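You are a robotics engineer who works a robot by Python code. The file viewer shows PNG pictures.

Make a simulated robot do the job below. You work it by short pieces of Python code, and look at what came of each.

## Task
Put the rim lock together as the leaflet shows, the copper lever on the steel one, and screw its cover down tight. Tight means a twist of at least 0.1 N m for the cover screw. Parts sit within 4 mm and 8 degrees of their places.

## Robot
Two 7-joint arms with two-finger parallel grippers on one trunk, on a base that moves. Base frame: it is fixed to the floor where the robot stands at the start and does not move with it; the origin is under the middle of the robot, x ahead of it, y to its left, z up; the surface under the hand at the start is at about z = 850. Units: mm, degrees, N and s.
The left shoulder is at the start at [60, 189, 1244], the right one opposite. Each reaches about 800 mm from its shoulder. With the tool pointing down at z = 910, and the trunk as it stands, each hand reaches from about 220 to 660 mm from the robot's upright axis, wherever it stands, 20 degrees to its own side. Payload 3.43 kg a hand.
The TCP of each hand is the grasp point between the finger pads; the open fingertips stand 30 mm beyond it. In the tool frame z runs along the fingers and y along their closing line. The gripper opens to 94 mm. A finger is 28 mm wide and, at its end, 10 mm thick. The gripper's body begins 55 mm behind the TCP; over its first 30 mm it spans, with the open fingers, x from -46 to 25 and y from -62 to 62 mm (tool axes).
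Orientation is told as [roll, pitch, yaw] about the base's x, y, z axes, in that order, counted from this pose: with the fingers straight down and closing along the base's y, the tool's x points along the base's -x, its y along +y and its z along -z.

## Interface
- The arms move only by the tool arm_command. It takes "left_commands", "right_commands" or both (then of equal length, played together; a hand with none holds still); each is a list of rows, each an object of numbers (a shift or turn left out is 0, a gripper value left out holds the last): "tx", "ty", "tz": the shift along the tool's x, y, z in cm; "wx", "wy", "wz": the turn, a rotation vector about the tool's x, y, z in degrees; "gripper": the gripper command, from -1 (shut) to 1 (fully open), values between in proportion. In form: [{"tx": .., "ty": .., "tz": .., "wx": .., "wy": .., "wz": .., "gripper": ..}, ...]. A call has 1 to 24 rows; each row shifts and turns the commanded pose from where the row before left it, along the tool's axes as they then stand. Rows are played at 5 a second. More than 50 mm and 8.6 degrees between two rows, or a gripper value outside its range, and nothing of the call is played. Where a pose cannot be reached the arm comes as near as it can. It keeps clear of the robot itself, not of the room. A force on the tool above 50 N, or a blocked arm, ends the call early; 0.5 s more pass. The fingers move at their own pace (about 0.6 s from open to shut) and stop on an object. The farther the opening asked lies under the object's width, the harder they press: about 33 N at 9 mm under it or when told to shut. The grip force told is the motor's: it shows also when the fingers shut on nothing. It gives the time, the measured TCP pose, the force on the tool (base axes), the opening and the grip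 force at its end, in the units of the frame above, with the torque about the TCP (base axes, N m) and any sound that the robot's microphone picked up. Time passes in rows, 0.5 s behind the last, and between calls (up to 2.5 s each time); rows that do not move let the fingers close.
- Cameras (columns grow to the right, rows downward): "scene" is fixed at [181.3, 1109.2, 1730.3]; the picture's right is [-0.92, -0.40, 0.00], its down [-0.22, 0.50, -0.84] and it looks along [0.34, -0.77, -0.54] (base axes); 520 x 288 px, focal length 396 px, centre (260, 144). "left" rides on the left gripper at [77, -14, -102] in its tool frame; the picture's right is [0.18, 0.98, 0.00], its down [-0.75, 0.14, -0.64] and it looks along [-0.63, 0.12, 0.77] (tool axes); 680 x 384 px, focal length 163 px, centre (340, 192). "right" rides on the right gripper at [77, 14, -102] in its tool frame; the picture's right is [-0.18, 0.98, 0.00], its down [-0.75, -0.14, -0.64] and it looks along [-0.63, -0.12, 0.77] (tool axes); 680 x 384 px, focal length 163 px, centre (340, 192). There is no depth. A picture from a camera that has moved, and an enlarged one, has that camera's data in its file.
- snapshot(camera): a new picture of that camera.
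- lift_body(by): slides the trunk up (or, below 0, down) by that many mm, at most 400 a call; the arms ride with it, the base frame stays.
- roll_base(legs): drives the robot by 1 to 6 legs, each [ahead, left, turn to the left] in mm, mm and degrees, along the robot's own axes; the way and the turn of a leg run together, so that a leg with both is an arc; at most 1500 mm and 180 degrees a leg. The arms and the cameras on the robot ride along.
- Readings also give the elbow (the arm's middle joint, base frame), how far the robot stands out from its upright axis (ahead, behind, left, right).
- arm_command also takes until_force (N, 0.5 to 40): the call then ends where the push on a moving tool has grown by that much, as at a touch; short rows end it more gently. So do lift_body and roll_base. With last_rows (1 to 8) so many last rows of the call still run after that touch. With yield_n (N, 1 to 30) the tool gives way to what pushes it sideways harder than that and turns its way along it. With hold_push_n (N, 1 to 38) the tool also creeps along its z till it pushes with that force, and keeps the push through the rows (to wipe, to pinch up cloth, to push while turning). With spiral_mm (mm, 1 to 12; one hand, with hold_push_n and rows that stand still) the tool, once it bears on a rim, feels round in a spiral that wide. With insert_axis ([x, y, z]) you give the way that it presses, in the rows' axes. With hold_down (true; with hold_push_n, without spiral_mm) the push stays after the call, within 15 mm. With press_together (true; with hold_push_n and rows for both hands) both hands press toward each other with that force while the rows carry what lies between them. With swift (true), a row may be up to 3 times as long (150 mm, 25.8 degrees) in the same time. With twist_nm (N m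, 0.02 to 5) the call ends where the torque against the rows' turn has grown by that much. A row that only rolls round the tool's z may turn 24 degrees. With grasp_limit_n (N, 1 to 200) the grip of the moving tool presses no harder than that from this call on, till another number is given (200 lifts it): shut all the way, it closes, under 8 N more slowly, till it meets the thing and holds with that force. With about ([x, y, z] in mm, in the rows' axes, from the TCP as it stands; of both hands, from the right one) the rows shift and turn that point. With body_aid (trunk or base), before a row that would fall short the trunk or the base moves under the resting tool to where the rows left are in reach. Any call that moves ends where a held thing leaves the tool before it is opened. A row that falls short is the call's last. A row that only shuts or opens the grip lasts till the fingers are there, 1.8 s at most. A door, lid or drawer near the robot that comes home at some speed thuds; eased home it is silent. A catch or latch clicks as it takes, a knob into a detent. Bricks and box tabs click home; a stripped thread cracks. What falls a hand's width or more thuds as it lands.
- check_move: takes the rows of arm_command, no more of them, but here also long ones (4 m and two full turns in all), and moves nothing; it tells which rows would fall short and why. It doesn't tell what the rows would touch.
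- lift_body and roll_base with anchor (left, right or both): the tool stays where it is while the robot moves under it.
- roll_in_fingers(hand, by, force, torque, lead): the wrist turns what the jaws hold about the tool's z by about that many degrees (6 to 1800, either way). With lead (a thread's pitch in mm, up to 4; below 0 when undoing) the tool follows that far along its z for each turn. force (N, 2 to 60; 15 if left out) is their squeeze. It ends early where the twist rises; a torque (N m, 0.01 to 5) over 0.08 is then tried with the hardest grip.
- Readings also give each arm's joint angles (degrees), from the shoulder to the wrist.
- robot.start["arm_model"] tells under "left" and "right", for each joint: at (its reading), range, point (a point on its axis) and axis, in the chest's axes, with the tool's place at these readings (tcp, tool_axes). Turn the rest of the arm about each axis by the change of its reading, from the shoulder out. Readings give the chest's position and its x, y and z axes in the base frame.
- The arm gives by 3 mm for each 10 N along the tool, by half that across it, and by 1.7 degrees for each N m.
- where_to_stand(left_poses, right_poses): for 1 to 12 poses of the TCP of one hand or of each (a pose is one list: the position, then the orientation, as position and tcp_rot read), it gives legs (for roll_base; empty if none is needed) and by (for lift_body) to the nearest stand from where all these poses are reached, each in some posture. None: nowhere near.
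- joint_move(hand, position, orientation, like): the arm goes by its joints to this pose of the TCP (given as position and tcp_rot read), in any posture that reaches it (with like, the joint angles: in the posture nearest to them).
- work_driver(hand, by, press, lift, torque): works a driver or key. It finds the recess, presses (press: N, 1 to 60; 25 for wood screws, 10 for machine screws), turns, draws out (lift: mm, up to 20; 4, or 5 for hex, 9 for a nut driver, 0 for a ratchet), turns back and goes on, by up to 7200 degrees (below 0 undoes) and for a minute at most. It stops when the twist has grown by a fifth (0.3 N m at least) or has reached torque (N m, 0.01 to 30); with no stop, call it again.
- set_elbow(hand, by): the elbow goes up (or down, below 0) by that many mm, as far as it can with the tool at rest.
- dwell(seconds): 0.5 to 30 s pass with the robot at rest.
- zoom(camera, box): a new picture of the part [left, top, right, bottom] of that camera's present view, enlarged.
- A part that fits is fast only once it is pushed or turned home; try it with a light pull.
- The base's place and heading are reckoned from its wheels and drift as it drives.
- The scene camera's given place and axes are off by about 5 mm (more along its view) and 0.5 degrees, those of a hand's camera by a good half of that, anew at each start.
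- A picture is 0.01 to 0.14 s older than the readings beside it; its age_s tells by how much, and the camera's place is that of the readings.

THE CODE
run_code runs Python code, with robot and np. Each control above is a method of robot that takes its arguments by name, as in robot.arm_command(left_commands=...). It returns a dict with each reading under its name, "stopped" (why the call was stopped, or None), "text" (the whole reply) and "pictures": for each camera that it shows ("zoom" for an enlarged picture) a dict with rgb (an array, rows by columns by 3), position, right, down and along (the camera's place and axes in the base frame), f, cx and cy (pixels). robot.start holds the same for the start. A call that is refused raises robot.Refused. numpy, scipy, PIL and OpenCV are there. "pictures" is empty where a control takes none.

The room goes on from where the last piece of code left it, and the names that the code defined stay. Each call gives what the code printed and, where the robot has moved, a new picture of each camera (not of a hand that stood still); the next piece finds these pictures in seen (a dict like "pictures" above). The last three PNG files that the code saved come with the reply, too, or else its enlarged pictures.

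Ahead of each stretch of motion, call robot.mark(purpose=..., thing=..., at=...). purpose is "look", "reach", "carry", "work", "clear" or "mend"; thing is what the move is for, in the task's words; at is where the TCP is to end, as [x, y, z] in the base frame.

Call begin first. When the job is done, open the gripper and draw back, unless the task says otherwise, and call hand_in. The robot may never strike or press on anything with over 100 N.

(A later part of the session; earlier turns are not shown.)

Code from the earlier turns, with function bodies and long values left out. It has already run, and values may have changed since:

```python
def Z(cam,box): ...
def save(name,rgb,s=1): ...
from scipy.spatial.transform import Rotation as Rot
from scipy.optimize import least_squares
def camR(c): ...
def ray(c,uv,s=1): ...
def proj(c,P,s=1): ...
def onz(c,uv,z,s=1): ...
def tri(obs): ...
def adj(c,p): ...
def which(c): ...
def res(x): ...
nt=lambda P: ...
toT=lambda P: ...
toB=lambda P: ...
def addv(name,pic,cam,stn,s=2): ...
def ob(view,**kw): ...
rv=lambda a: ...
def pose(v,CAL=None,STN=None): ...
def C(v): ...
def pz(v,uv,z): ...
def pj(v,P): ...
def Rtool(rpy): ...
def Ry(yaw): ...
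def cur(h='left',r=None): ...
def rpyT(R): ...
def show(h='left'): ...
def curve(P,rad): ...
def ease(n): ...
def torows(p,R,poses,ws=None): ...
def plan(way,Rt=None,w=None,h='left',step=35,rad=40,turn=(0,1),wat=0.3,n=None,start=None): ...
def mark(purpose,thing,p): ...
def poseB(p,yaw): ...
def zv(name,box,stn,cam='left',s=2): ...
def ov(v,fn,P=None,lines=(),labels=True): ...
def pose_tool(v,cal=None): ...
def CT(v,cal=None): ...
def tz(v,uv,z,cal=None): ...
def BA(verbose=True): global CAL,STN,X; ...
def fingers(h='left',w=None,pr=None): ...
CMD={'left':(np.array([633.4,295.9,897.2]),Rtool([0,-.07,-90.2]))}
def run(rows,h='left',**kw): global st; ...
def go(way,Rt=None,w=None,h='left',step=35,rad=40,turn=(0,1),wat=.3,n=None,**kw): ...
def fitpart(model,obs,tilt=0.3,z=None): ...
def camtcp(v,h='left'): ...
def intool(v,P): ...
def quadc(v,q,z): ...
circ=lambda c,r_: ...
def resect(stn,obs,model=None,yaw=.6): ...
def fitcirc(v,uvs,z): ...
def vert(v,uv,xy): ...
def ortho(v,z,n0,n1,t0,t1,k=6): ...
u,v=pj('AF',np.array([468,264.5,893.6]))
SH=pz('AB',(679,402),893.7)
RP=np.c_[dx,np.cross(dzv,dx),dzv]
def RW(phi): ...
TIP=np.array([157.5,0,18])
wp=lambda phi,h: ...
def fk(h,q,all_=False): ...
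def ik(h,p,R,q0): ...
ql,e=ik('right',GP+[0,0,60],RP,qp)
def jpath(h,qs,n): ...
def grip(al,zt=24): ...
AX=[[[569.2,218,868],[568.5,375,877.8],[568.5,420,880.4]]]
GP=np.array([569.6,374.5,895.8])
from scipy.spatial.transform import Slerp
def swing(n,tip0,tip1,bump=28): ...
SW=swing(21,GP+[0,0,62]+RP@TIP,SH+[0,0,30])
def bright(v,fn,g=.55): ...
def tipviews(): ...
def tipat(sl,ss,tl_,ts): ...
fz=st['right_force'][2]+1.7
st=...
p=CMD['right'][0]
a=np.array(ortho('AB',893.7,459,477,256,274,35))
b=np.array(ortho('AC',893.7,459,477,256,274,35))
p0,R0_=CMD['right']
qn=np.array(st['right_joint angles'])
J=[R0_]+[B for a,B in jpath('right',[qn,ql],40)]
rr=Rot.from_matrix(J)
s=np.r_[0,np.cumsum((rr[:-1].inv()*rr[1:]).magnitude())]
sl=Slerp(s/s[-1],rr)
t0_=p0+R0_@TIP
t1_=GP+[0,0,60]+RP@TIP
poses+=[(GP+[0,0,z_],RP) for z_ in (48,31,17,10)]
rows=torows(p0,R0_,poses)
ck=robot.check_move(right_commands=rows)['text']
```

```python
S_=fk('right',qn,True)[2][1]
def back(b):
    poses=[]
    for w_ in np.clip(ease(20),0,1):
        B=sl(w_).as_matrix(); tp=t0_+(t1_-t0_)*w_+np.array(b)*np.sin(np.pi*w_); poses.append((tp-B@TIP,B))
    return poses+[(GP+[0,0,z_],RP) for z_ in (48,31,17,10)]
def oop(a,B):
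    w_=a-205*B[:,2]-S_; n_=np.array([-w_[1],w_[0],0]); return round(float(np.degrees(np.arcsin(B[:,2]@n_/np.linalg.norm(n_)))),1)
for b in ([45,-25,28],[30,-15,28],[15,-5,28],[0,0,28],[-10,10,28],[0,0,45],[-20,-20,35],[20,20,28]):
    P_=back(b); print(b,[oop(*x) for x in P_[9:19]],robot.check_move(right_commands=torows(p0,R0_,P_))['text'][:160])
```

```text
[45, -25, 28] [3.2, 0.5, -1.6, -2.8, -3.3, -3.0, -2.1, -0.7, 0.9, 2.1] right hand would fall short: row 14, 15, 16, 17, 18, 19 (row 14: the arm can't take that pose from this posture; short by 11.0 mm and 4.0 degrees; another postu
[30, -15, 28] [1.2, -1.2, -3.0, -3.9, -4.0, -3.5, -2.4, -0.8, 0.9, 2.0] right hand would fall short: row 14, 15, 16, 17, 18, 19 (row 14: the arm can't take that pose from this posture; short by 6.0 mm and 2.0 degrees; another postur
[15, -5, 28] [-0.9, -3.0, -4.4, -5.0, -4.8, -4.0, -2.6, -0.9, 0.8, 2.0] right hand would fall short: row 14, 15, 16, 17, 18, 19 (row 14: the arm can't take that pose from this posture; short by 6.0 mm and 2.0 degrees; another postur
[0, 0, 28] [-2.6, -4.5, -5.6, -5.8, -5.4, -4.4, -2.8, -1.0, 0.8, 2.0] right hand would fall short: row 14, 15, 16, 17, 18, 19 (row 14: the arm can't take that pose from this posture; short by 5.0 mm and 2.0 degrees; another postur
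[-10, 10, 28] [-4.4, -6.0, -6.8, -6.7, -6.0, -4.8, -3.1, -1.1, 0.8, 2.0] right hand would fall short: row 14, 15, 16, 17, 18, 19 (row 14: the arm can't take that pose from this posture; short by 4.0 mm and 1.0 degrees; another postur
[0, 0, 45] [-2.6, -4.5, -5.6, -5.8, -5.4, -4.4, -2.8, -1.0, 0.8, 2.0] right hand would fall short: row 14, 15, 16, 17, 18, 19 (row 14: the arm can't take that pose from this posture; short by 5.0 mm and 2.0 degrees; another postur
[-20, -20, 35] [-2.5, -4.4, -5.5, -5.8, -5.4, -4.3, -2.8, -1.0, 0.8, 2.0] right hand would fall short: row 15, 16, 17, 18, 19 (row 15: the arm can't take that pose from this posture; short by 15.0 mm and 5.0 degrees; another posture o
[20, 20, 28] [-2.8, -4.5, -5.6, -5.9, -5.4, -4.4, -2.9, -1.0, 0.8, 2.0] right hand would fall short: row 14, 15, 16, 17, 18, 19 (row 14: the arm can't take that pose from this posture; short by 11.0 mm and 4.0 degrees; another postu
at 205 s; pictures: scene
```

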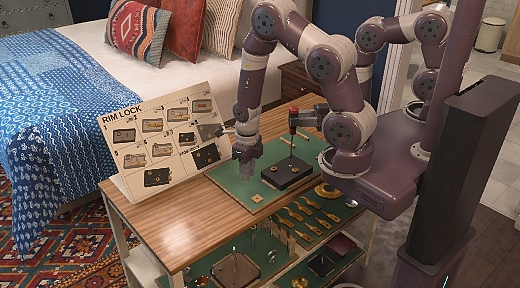

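```python
def back2(b,k=.4):
    poses=[]; q=qn.copy(); th0=np.degrees(np.arccos(-R0_[2,2])); U=np.clip(ease(20),0,1)
    for w_ in U:
        tp=t0_+(t1_-t0_)*w_+np.array(b)*np.sin(np.pi*w_)
        a_=min(1,w_/k); q5=qn[4]*(1-a_)**2+ql[4]*max(0,(w_-.8)/.2); q7=qn[6]+(ql[6]-qn[6])*w_; th=th0+(3.3-th0)*w_
        full=lambda x:np.r_[x[:4],q5,x[4],q7]; x0=np.r_[q[:4],q[5]]
        def f(x):
            a,B=fk('right',full(x)); return np.r_[a+B@TIP-tp,(np.degrees(np.arccos(-B[2,2]))-th)*3,(x-x0)*.01]
        q=full(least_squares(f,x0).x); B=fk('right',q)[1] if w_<.999 else RP
        B=Rot.from_matrix(B).as_matrix(); poses.append((tp-B@TIP,B))
    return poses+[(GP+[0,0,z_],RP) for z_ in (48,31,17,10)]
OK=[]
for b in ([45,-25,28],[25,-10,28],[0,0,28],[-20,-20,35]):
    P_=back2(b); rw=torows(p0,R0_,P_); tx=robot.check_move(right_commands=rw)['text']; print(b,[oop(*x) for x in P_[5:20]],max(np.linalg.norm([r_[k] for k in('wx','wy','wz')]) for r_ in rw),tx[:160])
    if tx.startswith('every'): OK.append((b,P_))
rev=SW[::-1][1:]+[(GP+[0,0,z_],RP) for z_ in (48,31,17,10)]
print(robot.check_move(right_commands=torows(p0,R0_,rev))['text'][:200])
```

```text
[45, -25, 28] [2.7, 0.7, -0.0, -0.0, -0.0, -0.0, -0.1, -0.1, -0.1, -0.1, 0.3, 0.9, 1.7, 2.3, 2.6] 6.7857048274299 every row is in reach
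[25, -10, 28] [2.8, 0.7, -0.0, -0.0, -0.0, -0.0, -0.1, -0.1, -0.1, -0.1, 0.3, 0.9, 1.7, 2.3, 2.6] 6.570462875222332 every row is in reach
[0, 0, 28] [2.8, 0.7, -0.0, -0.0, -0.0, -0.0, -0.1, -0.1, -0.1, -0.1, 0.2, 0.9, 1.7, 2.3, 2.6] 6.375791946582739 every row is in reach
[-20, -20, 35] [2.9, 0.8, -0.0, -0.0, -0.0, -0.0, -0.1, -0.1, -0.1, -0.1, 0.2, 0.8, 1.6, 2.3, 2.6] 6.373164174370715 every row is in reach
every row is in reach
at 205 s; pictures: scene
```

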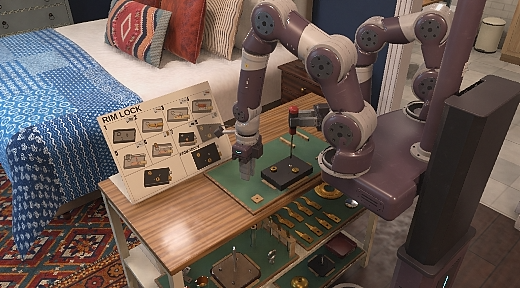

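```python
P_=OK[1][1]
mark('carry','screwdriver',GP)
run(torows(p0,R0_,P_),'right')
if not st['stopped'] and np.linalg.norm(cur('right')[0]-CMD['right'][0])<5:
    go([GP-[0,0,6]],h='right',step=2.8,until_force=4)
zv('BE1',[230,0,450,230],'r7','right'); zv('BE2',[420,10,570,150],'l38'); zv('BE3',[215,133,302,188],'S','scene')
ov('BE1','a.png',P={}); ov('BE2','b.png',P={},lines=AX); ov('BE3','c.png',P={},lines=AX)
```

```text
right T pos [571.48 375.88 907.6 ] rpy [-0.1 -3.4 90.1] w 32.0 gf 32.4 F [ 0.01  0.45 -1.2 ] M [ 0.05  0.   -0.01] stopped None q [-39.6, 82.5, -6.0, 57.8, 3.7, 43.5, -53.5]
    right joints allow a turn about the tool's z of: [220.0, -110.0]
    cmd [569.6 374.5 905.8] [ 0.  -3.3 90. ] meas-cmd [1.88 1.38 1.8 ] cam-cmd [1.88 1.38 1.8 ]
right T pos [570.65 374.6  896.2 ] rpy [-0.1 -3.4 90.1] w 32.0 gf 32.7 F [ 0.71 -0.33 -0.7 ] M [ 0.    0.   -0.02] stopped stopped in row 9 (right hand): the force on the tool changed by as much as was asked; the commanded pose now lies on the row's line, as far along as the tool got q [-39.5, 84.0, -5.8, 56.6, 3.8, 42.9, -53.6]
    right joints allow a turn about the tool's z of: [220.0, -110.0]
    stopped in row 9 (right hand): the force on the tool changed by as much as was asked; the commanded pose now lies on the row's line, as far along as the tool got
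    cmd [569.6 374.5 889.8] [ 0.  -3.3 90. ] meas-cmd [1.05 0.1  6.4 ] cam-cmd [1.05 0.1  6.4 ]
at 212 s; pictures: scene, right, a.png, b.png, c.png
```

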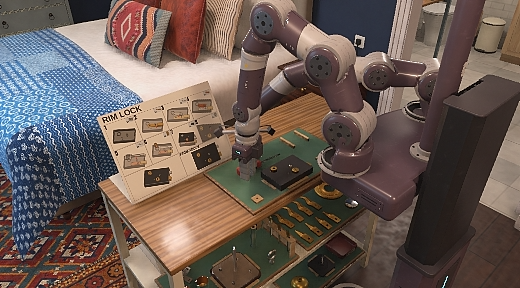

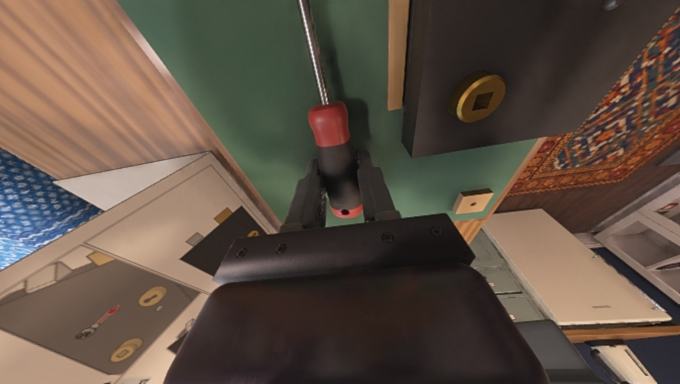

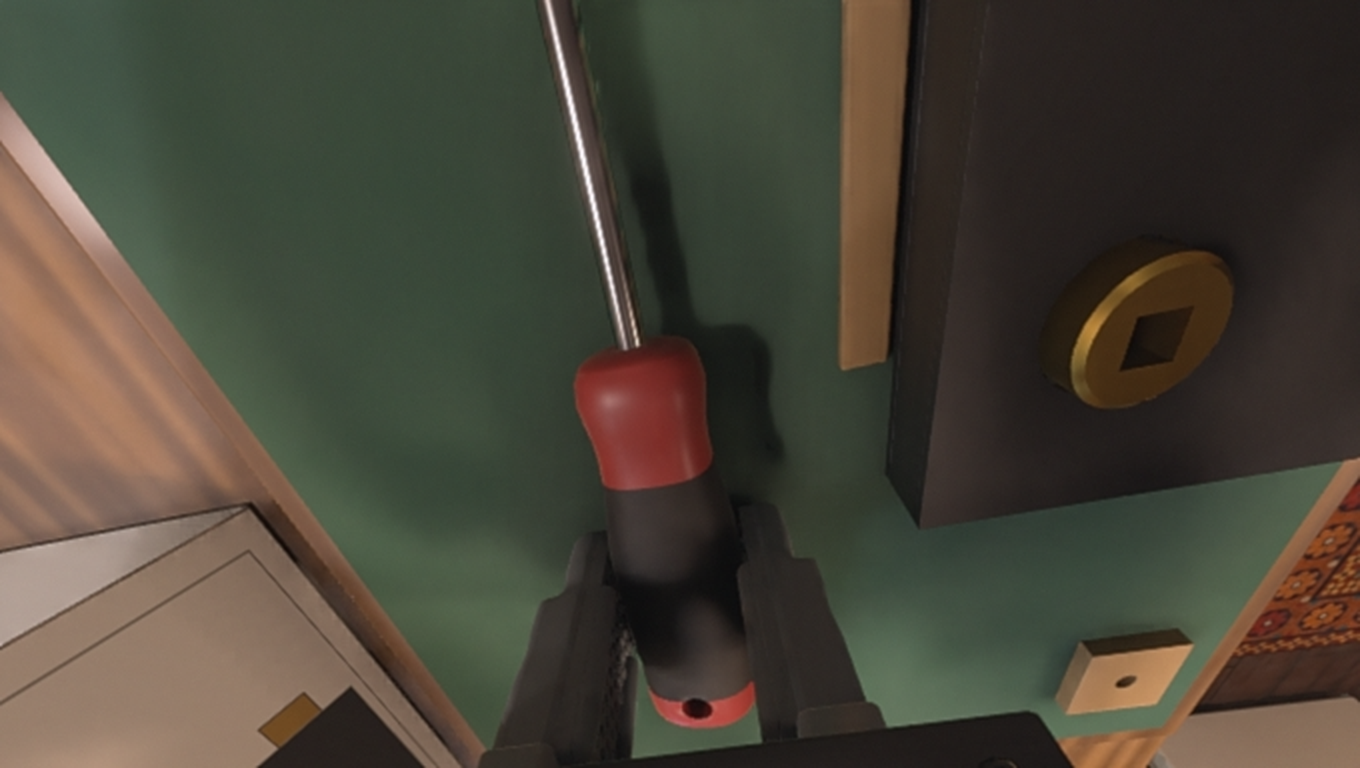

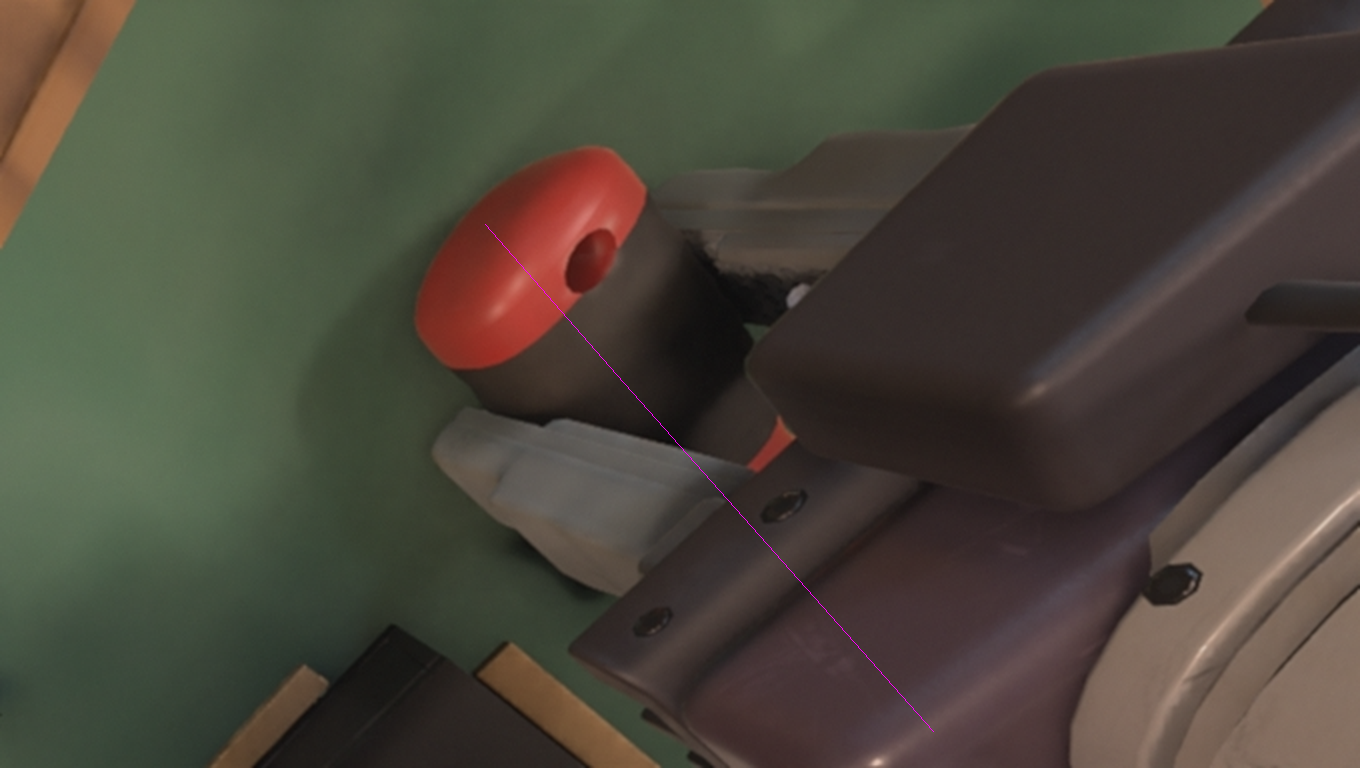

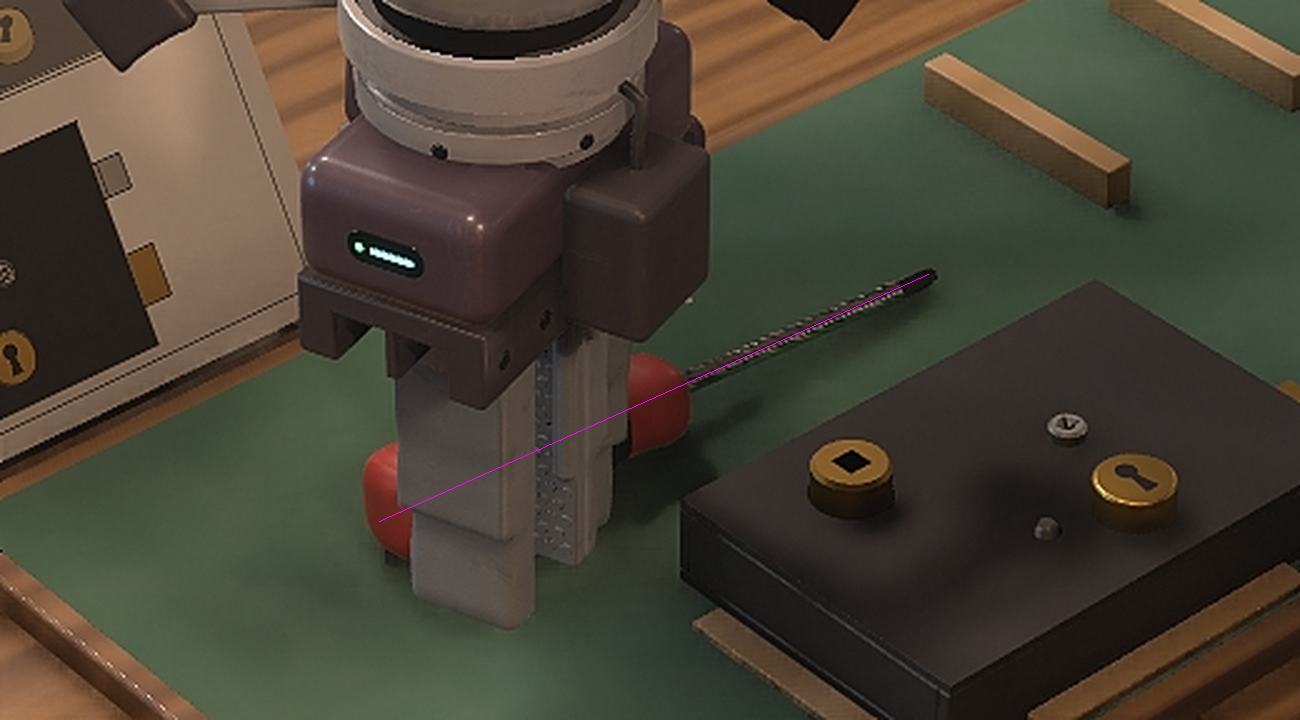

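```python
CMD['right']=cur('right'); p=CMD['right'][0]
mark('clear','screwdriver',[460,60,1080])
run([dict(tz=.12),dict(gripper=38/47-1),dict(gripper=48/47-1)],'right')
rows=plan([[p[0],p[1],1010],[460,60,1080]],None,94,h='right',step=42,rad=55,wat=.35,start=CMD['right'])
lrows=[dict(gripper=r_['gripper']) if 'gripper' in r_ else {} for r_ in rows]
print(robot.check_move(right_commands=rows,left_commands=lrows)['text'])
st=robot.arm_command(right_commands=rows,left_commands=lrows); show('right'); show('left')
zv('FA',[380,20,580,230],'l39'); zv('FB',[225,140,325,200],'S','scene'); zv('FC',[230,110,470,250],'r8','right')
ov('FA','a.png',P={}); ov('FB','b.png',P={}); ov('FC','c.png',P={})
```

```text
right T pos [570.26 373.54 893.9 ] rpy [-0.2 -3.5 90. ] w 48.2 gf 0.1 F [-0.08  0.4   0.4 ] M [-0.01  0.03  0.01] stopped None q [-39.5, 84.4, -5.8, 56.0, 3.8, 42.9, -53.5]
    right joints allow a turn about the tool's z of: [220.0, -110.0]
    cmd [570.65 374.67 895.  ] [-0.1 -3.4 90.1] meas-cmd [-0.38 -1.14 -1.1 ] cam-cmd [-0.38 -1.14 -1.1 ]
every row is in reach
right T pos [ 458.98   60.   1079.2 ] rpy [ 0.  -3.2 90.1] w 94.0 gf 0.1 F [ 0.1   0.27 -0.3 ] M [-0.03 -0.   -0.02] stopped None q [-5.3, 20.6, 10.4, 125.7, 8.3, 23.0, -92.8]
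    left joints allow a turn about the tool's z of: [0.0, -340.0]
    right joints allow a turn about the tool's z of: [260.0, -80.0]
left T pos [ 439.13  481.78 1001.7 ] rpy [  -0.5    0.5 -160.2] w 93.5 gf 0.1 F [-0.73 -0.57  0.1 ] M [-0.04  0.   -0.01] stopped None q [16.0, 23.8, 28.8, 117.1, -3.6, 9.7, -172.2]
    left joints allow a turn about the tool's z of: [0.0, -340.0]
    right joints allow a turn about the tool's z of: [260.0, -80.0]
at 217 s; pictures: scene, right, left, a.png, b.png, c.png
```

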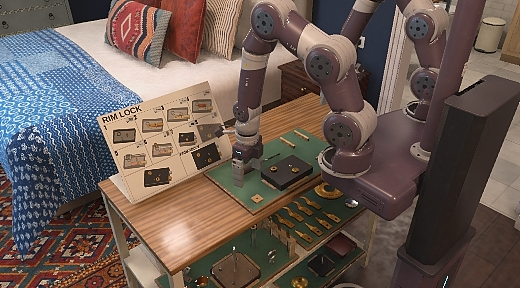

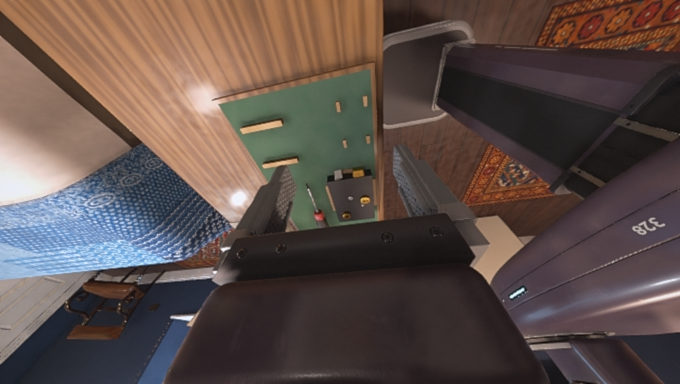

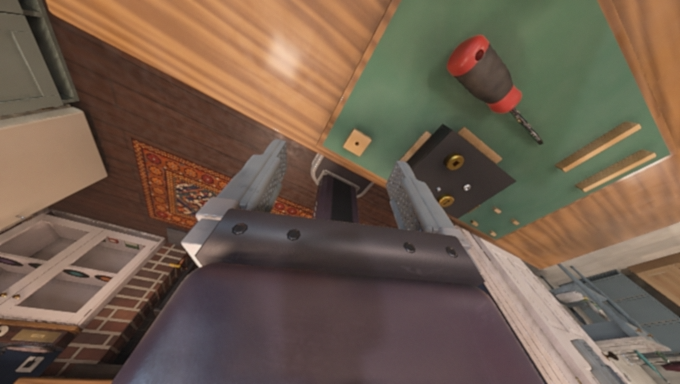

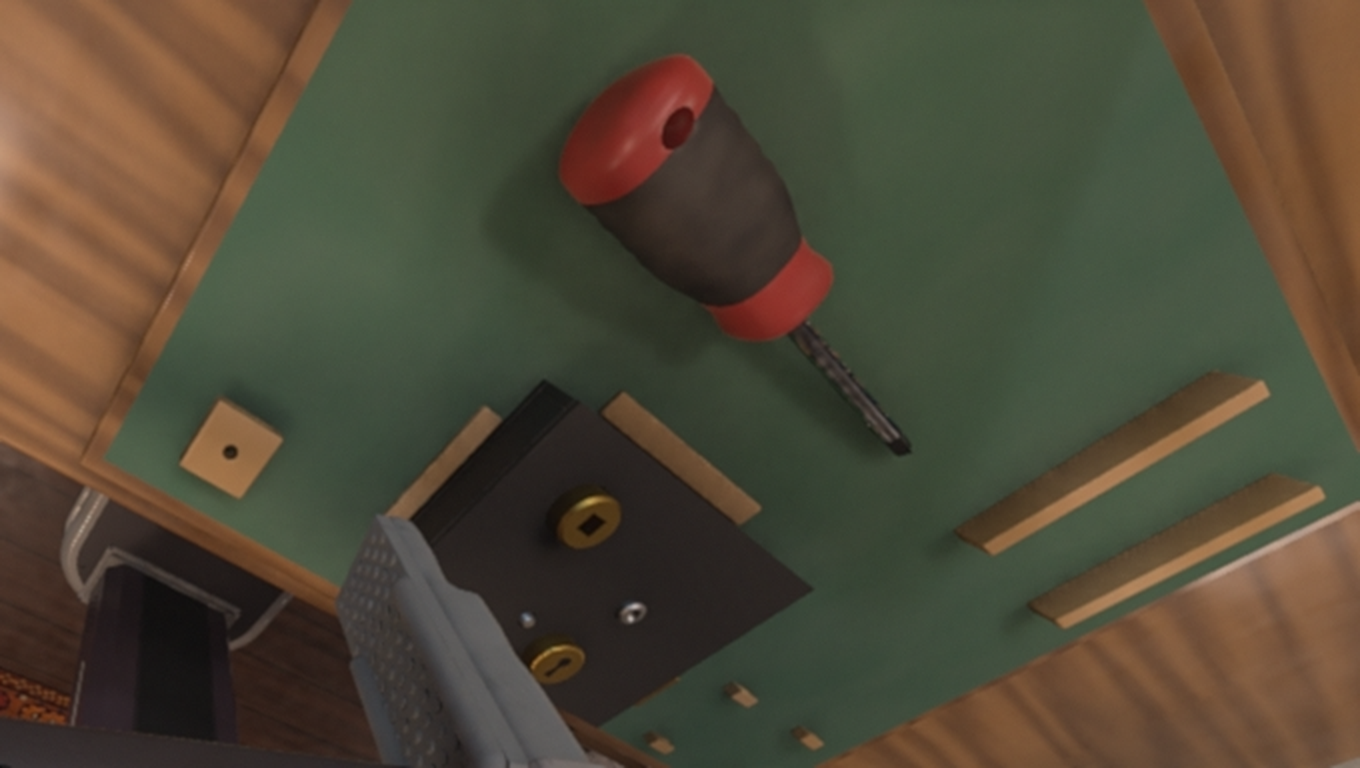

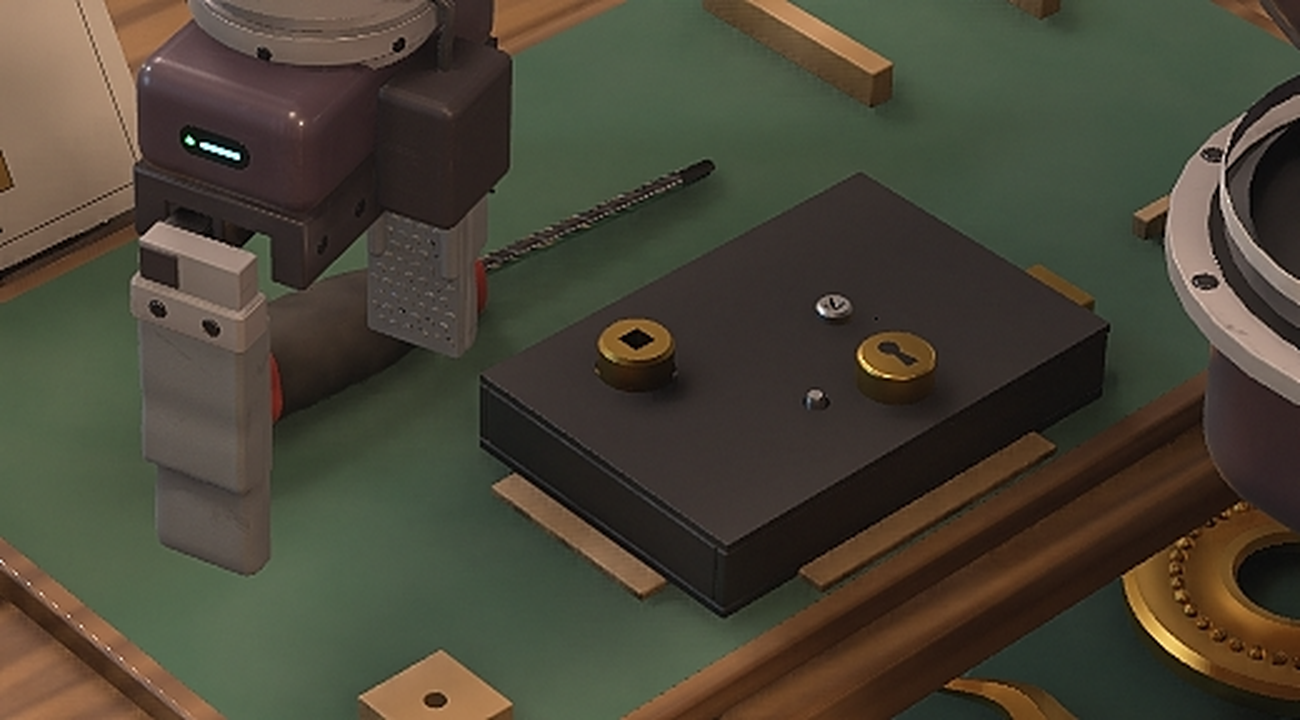

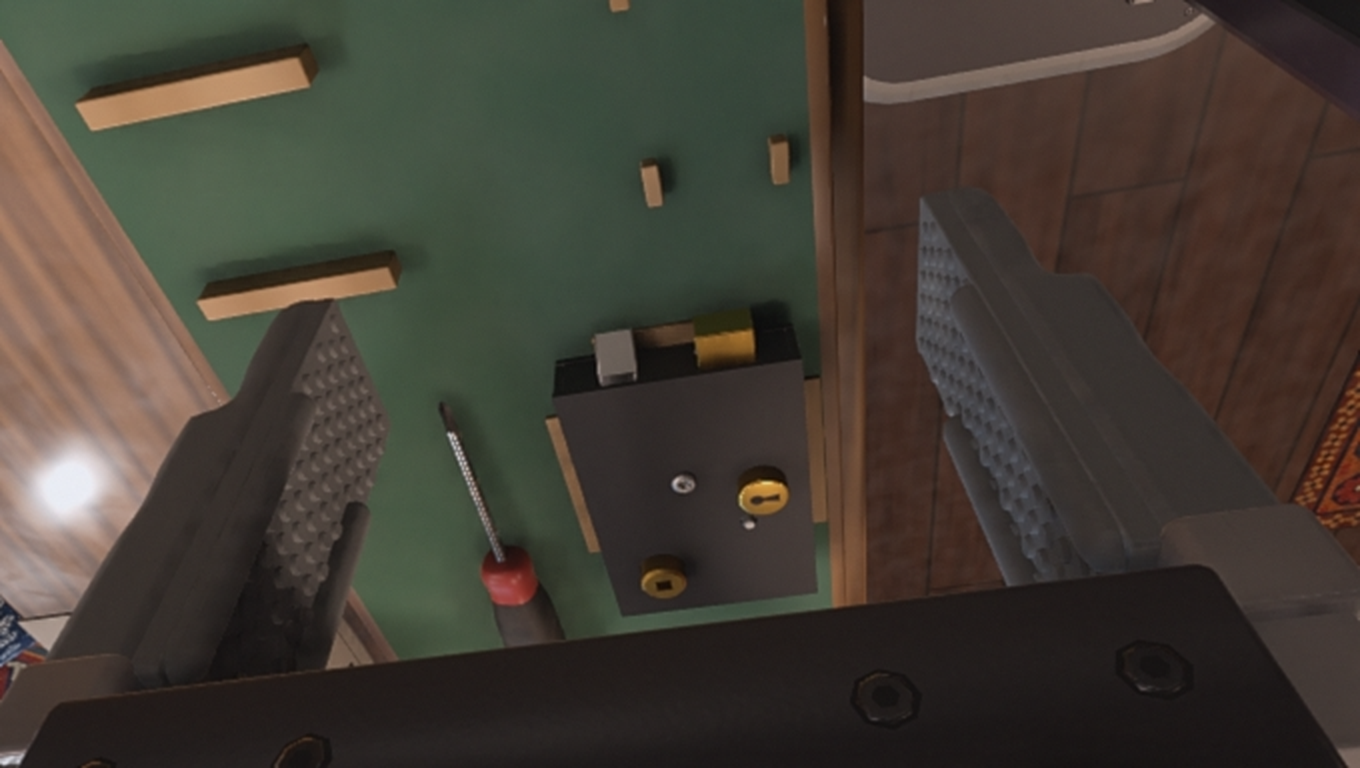

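Request:
hand_in()

```text
Handed in.
```

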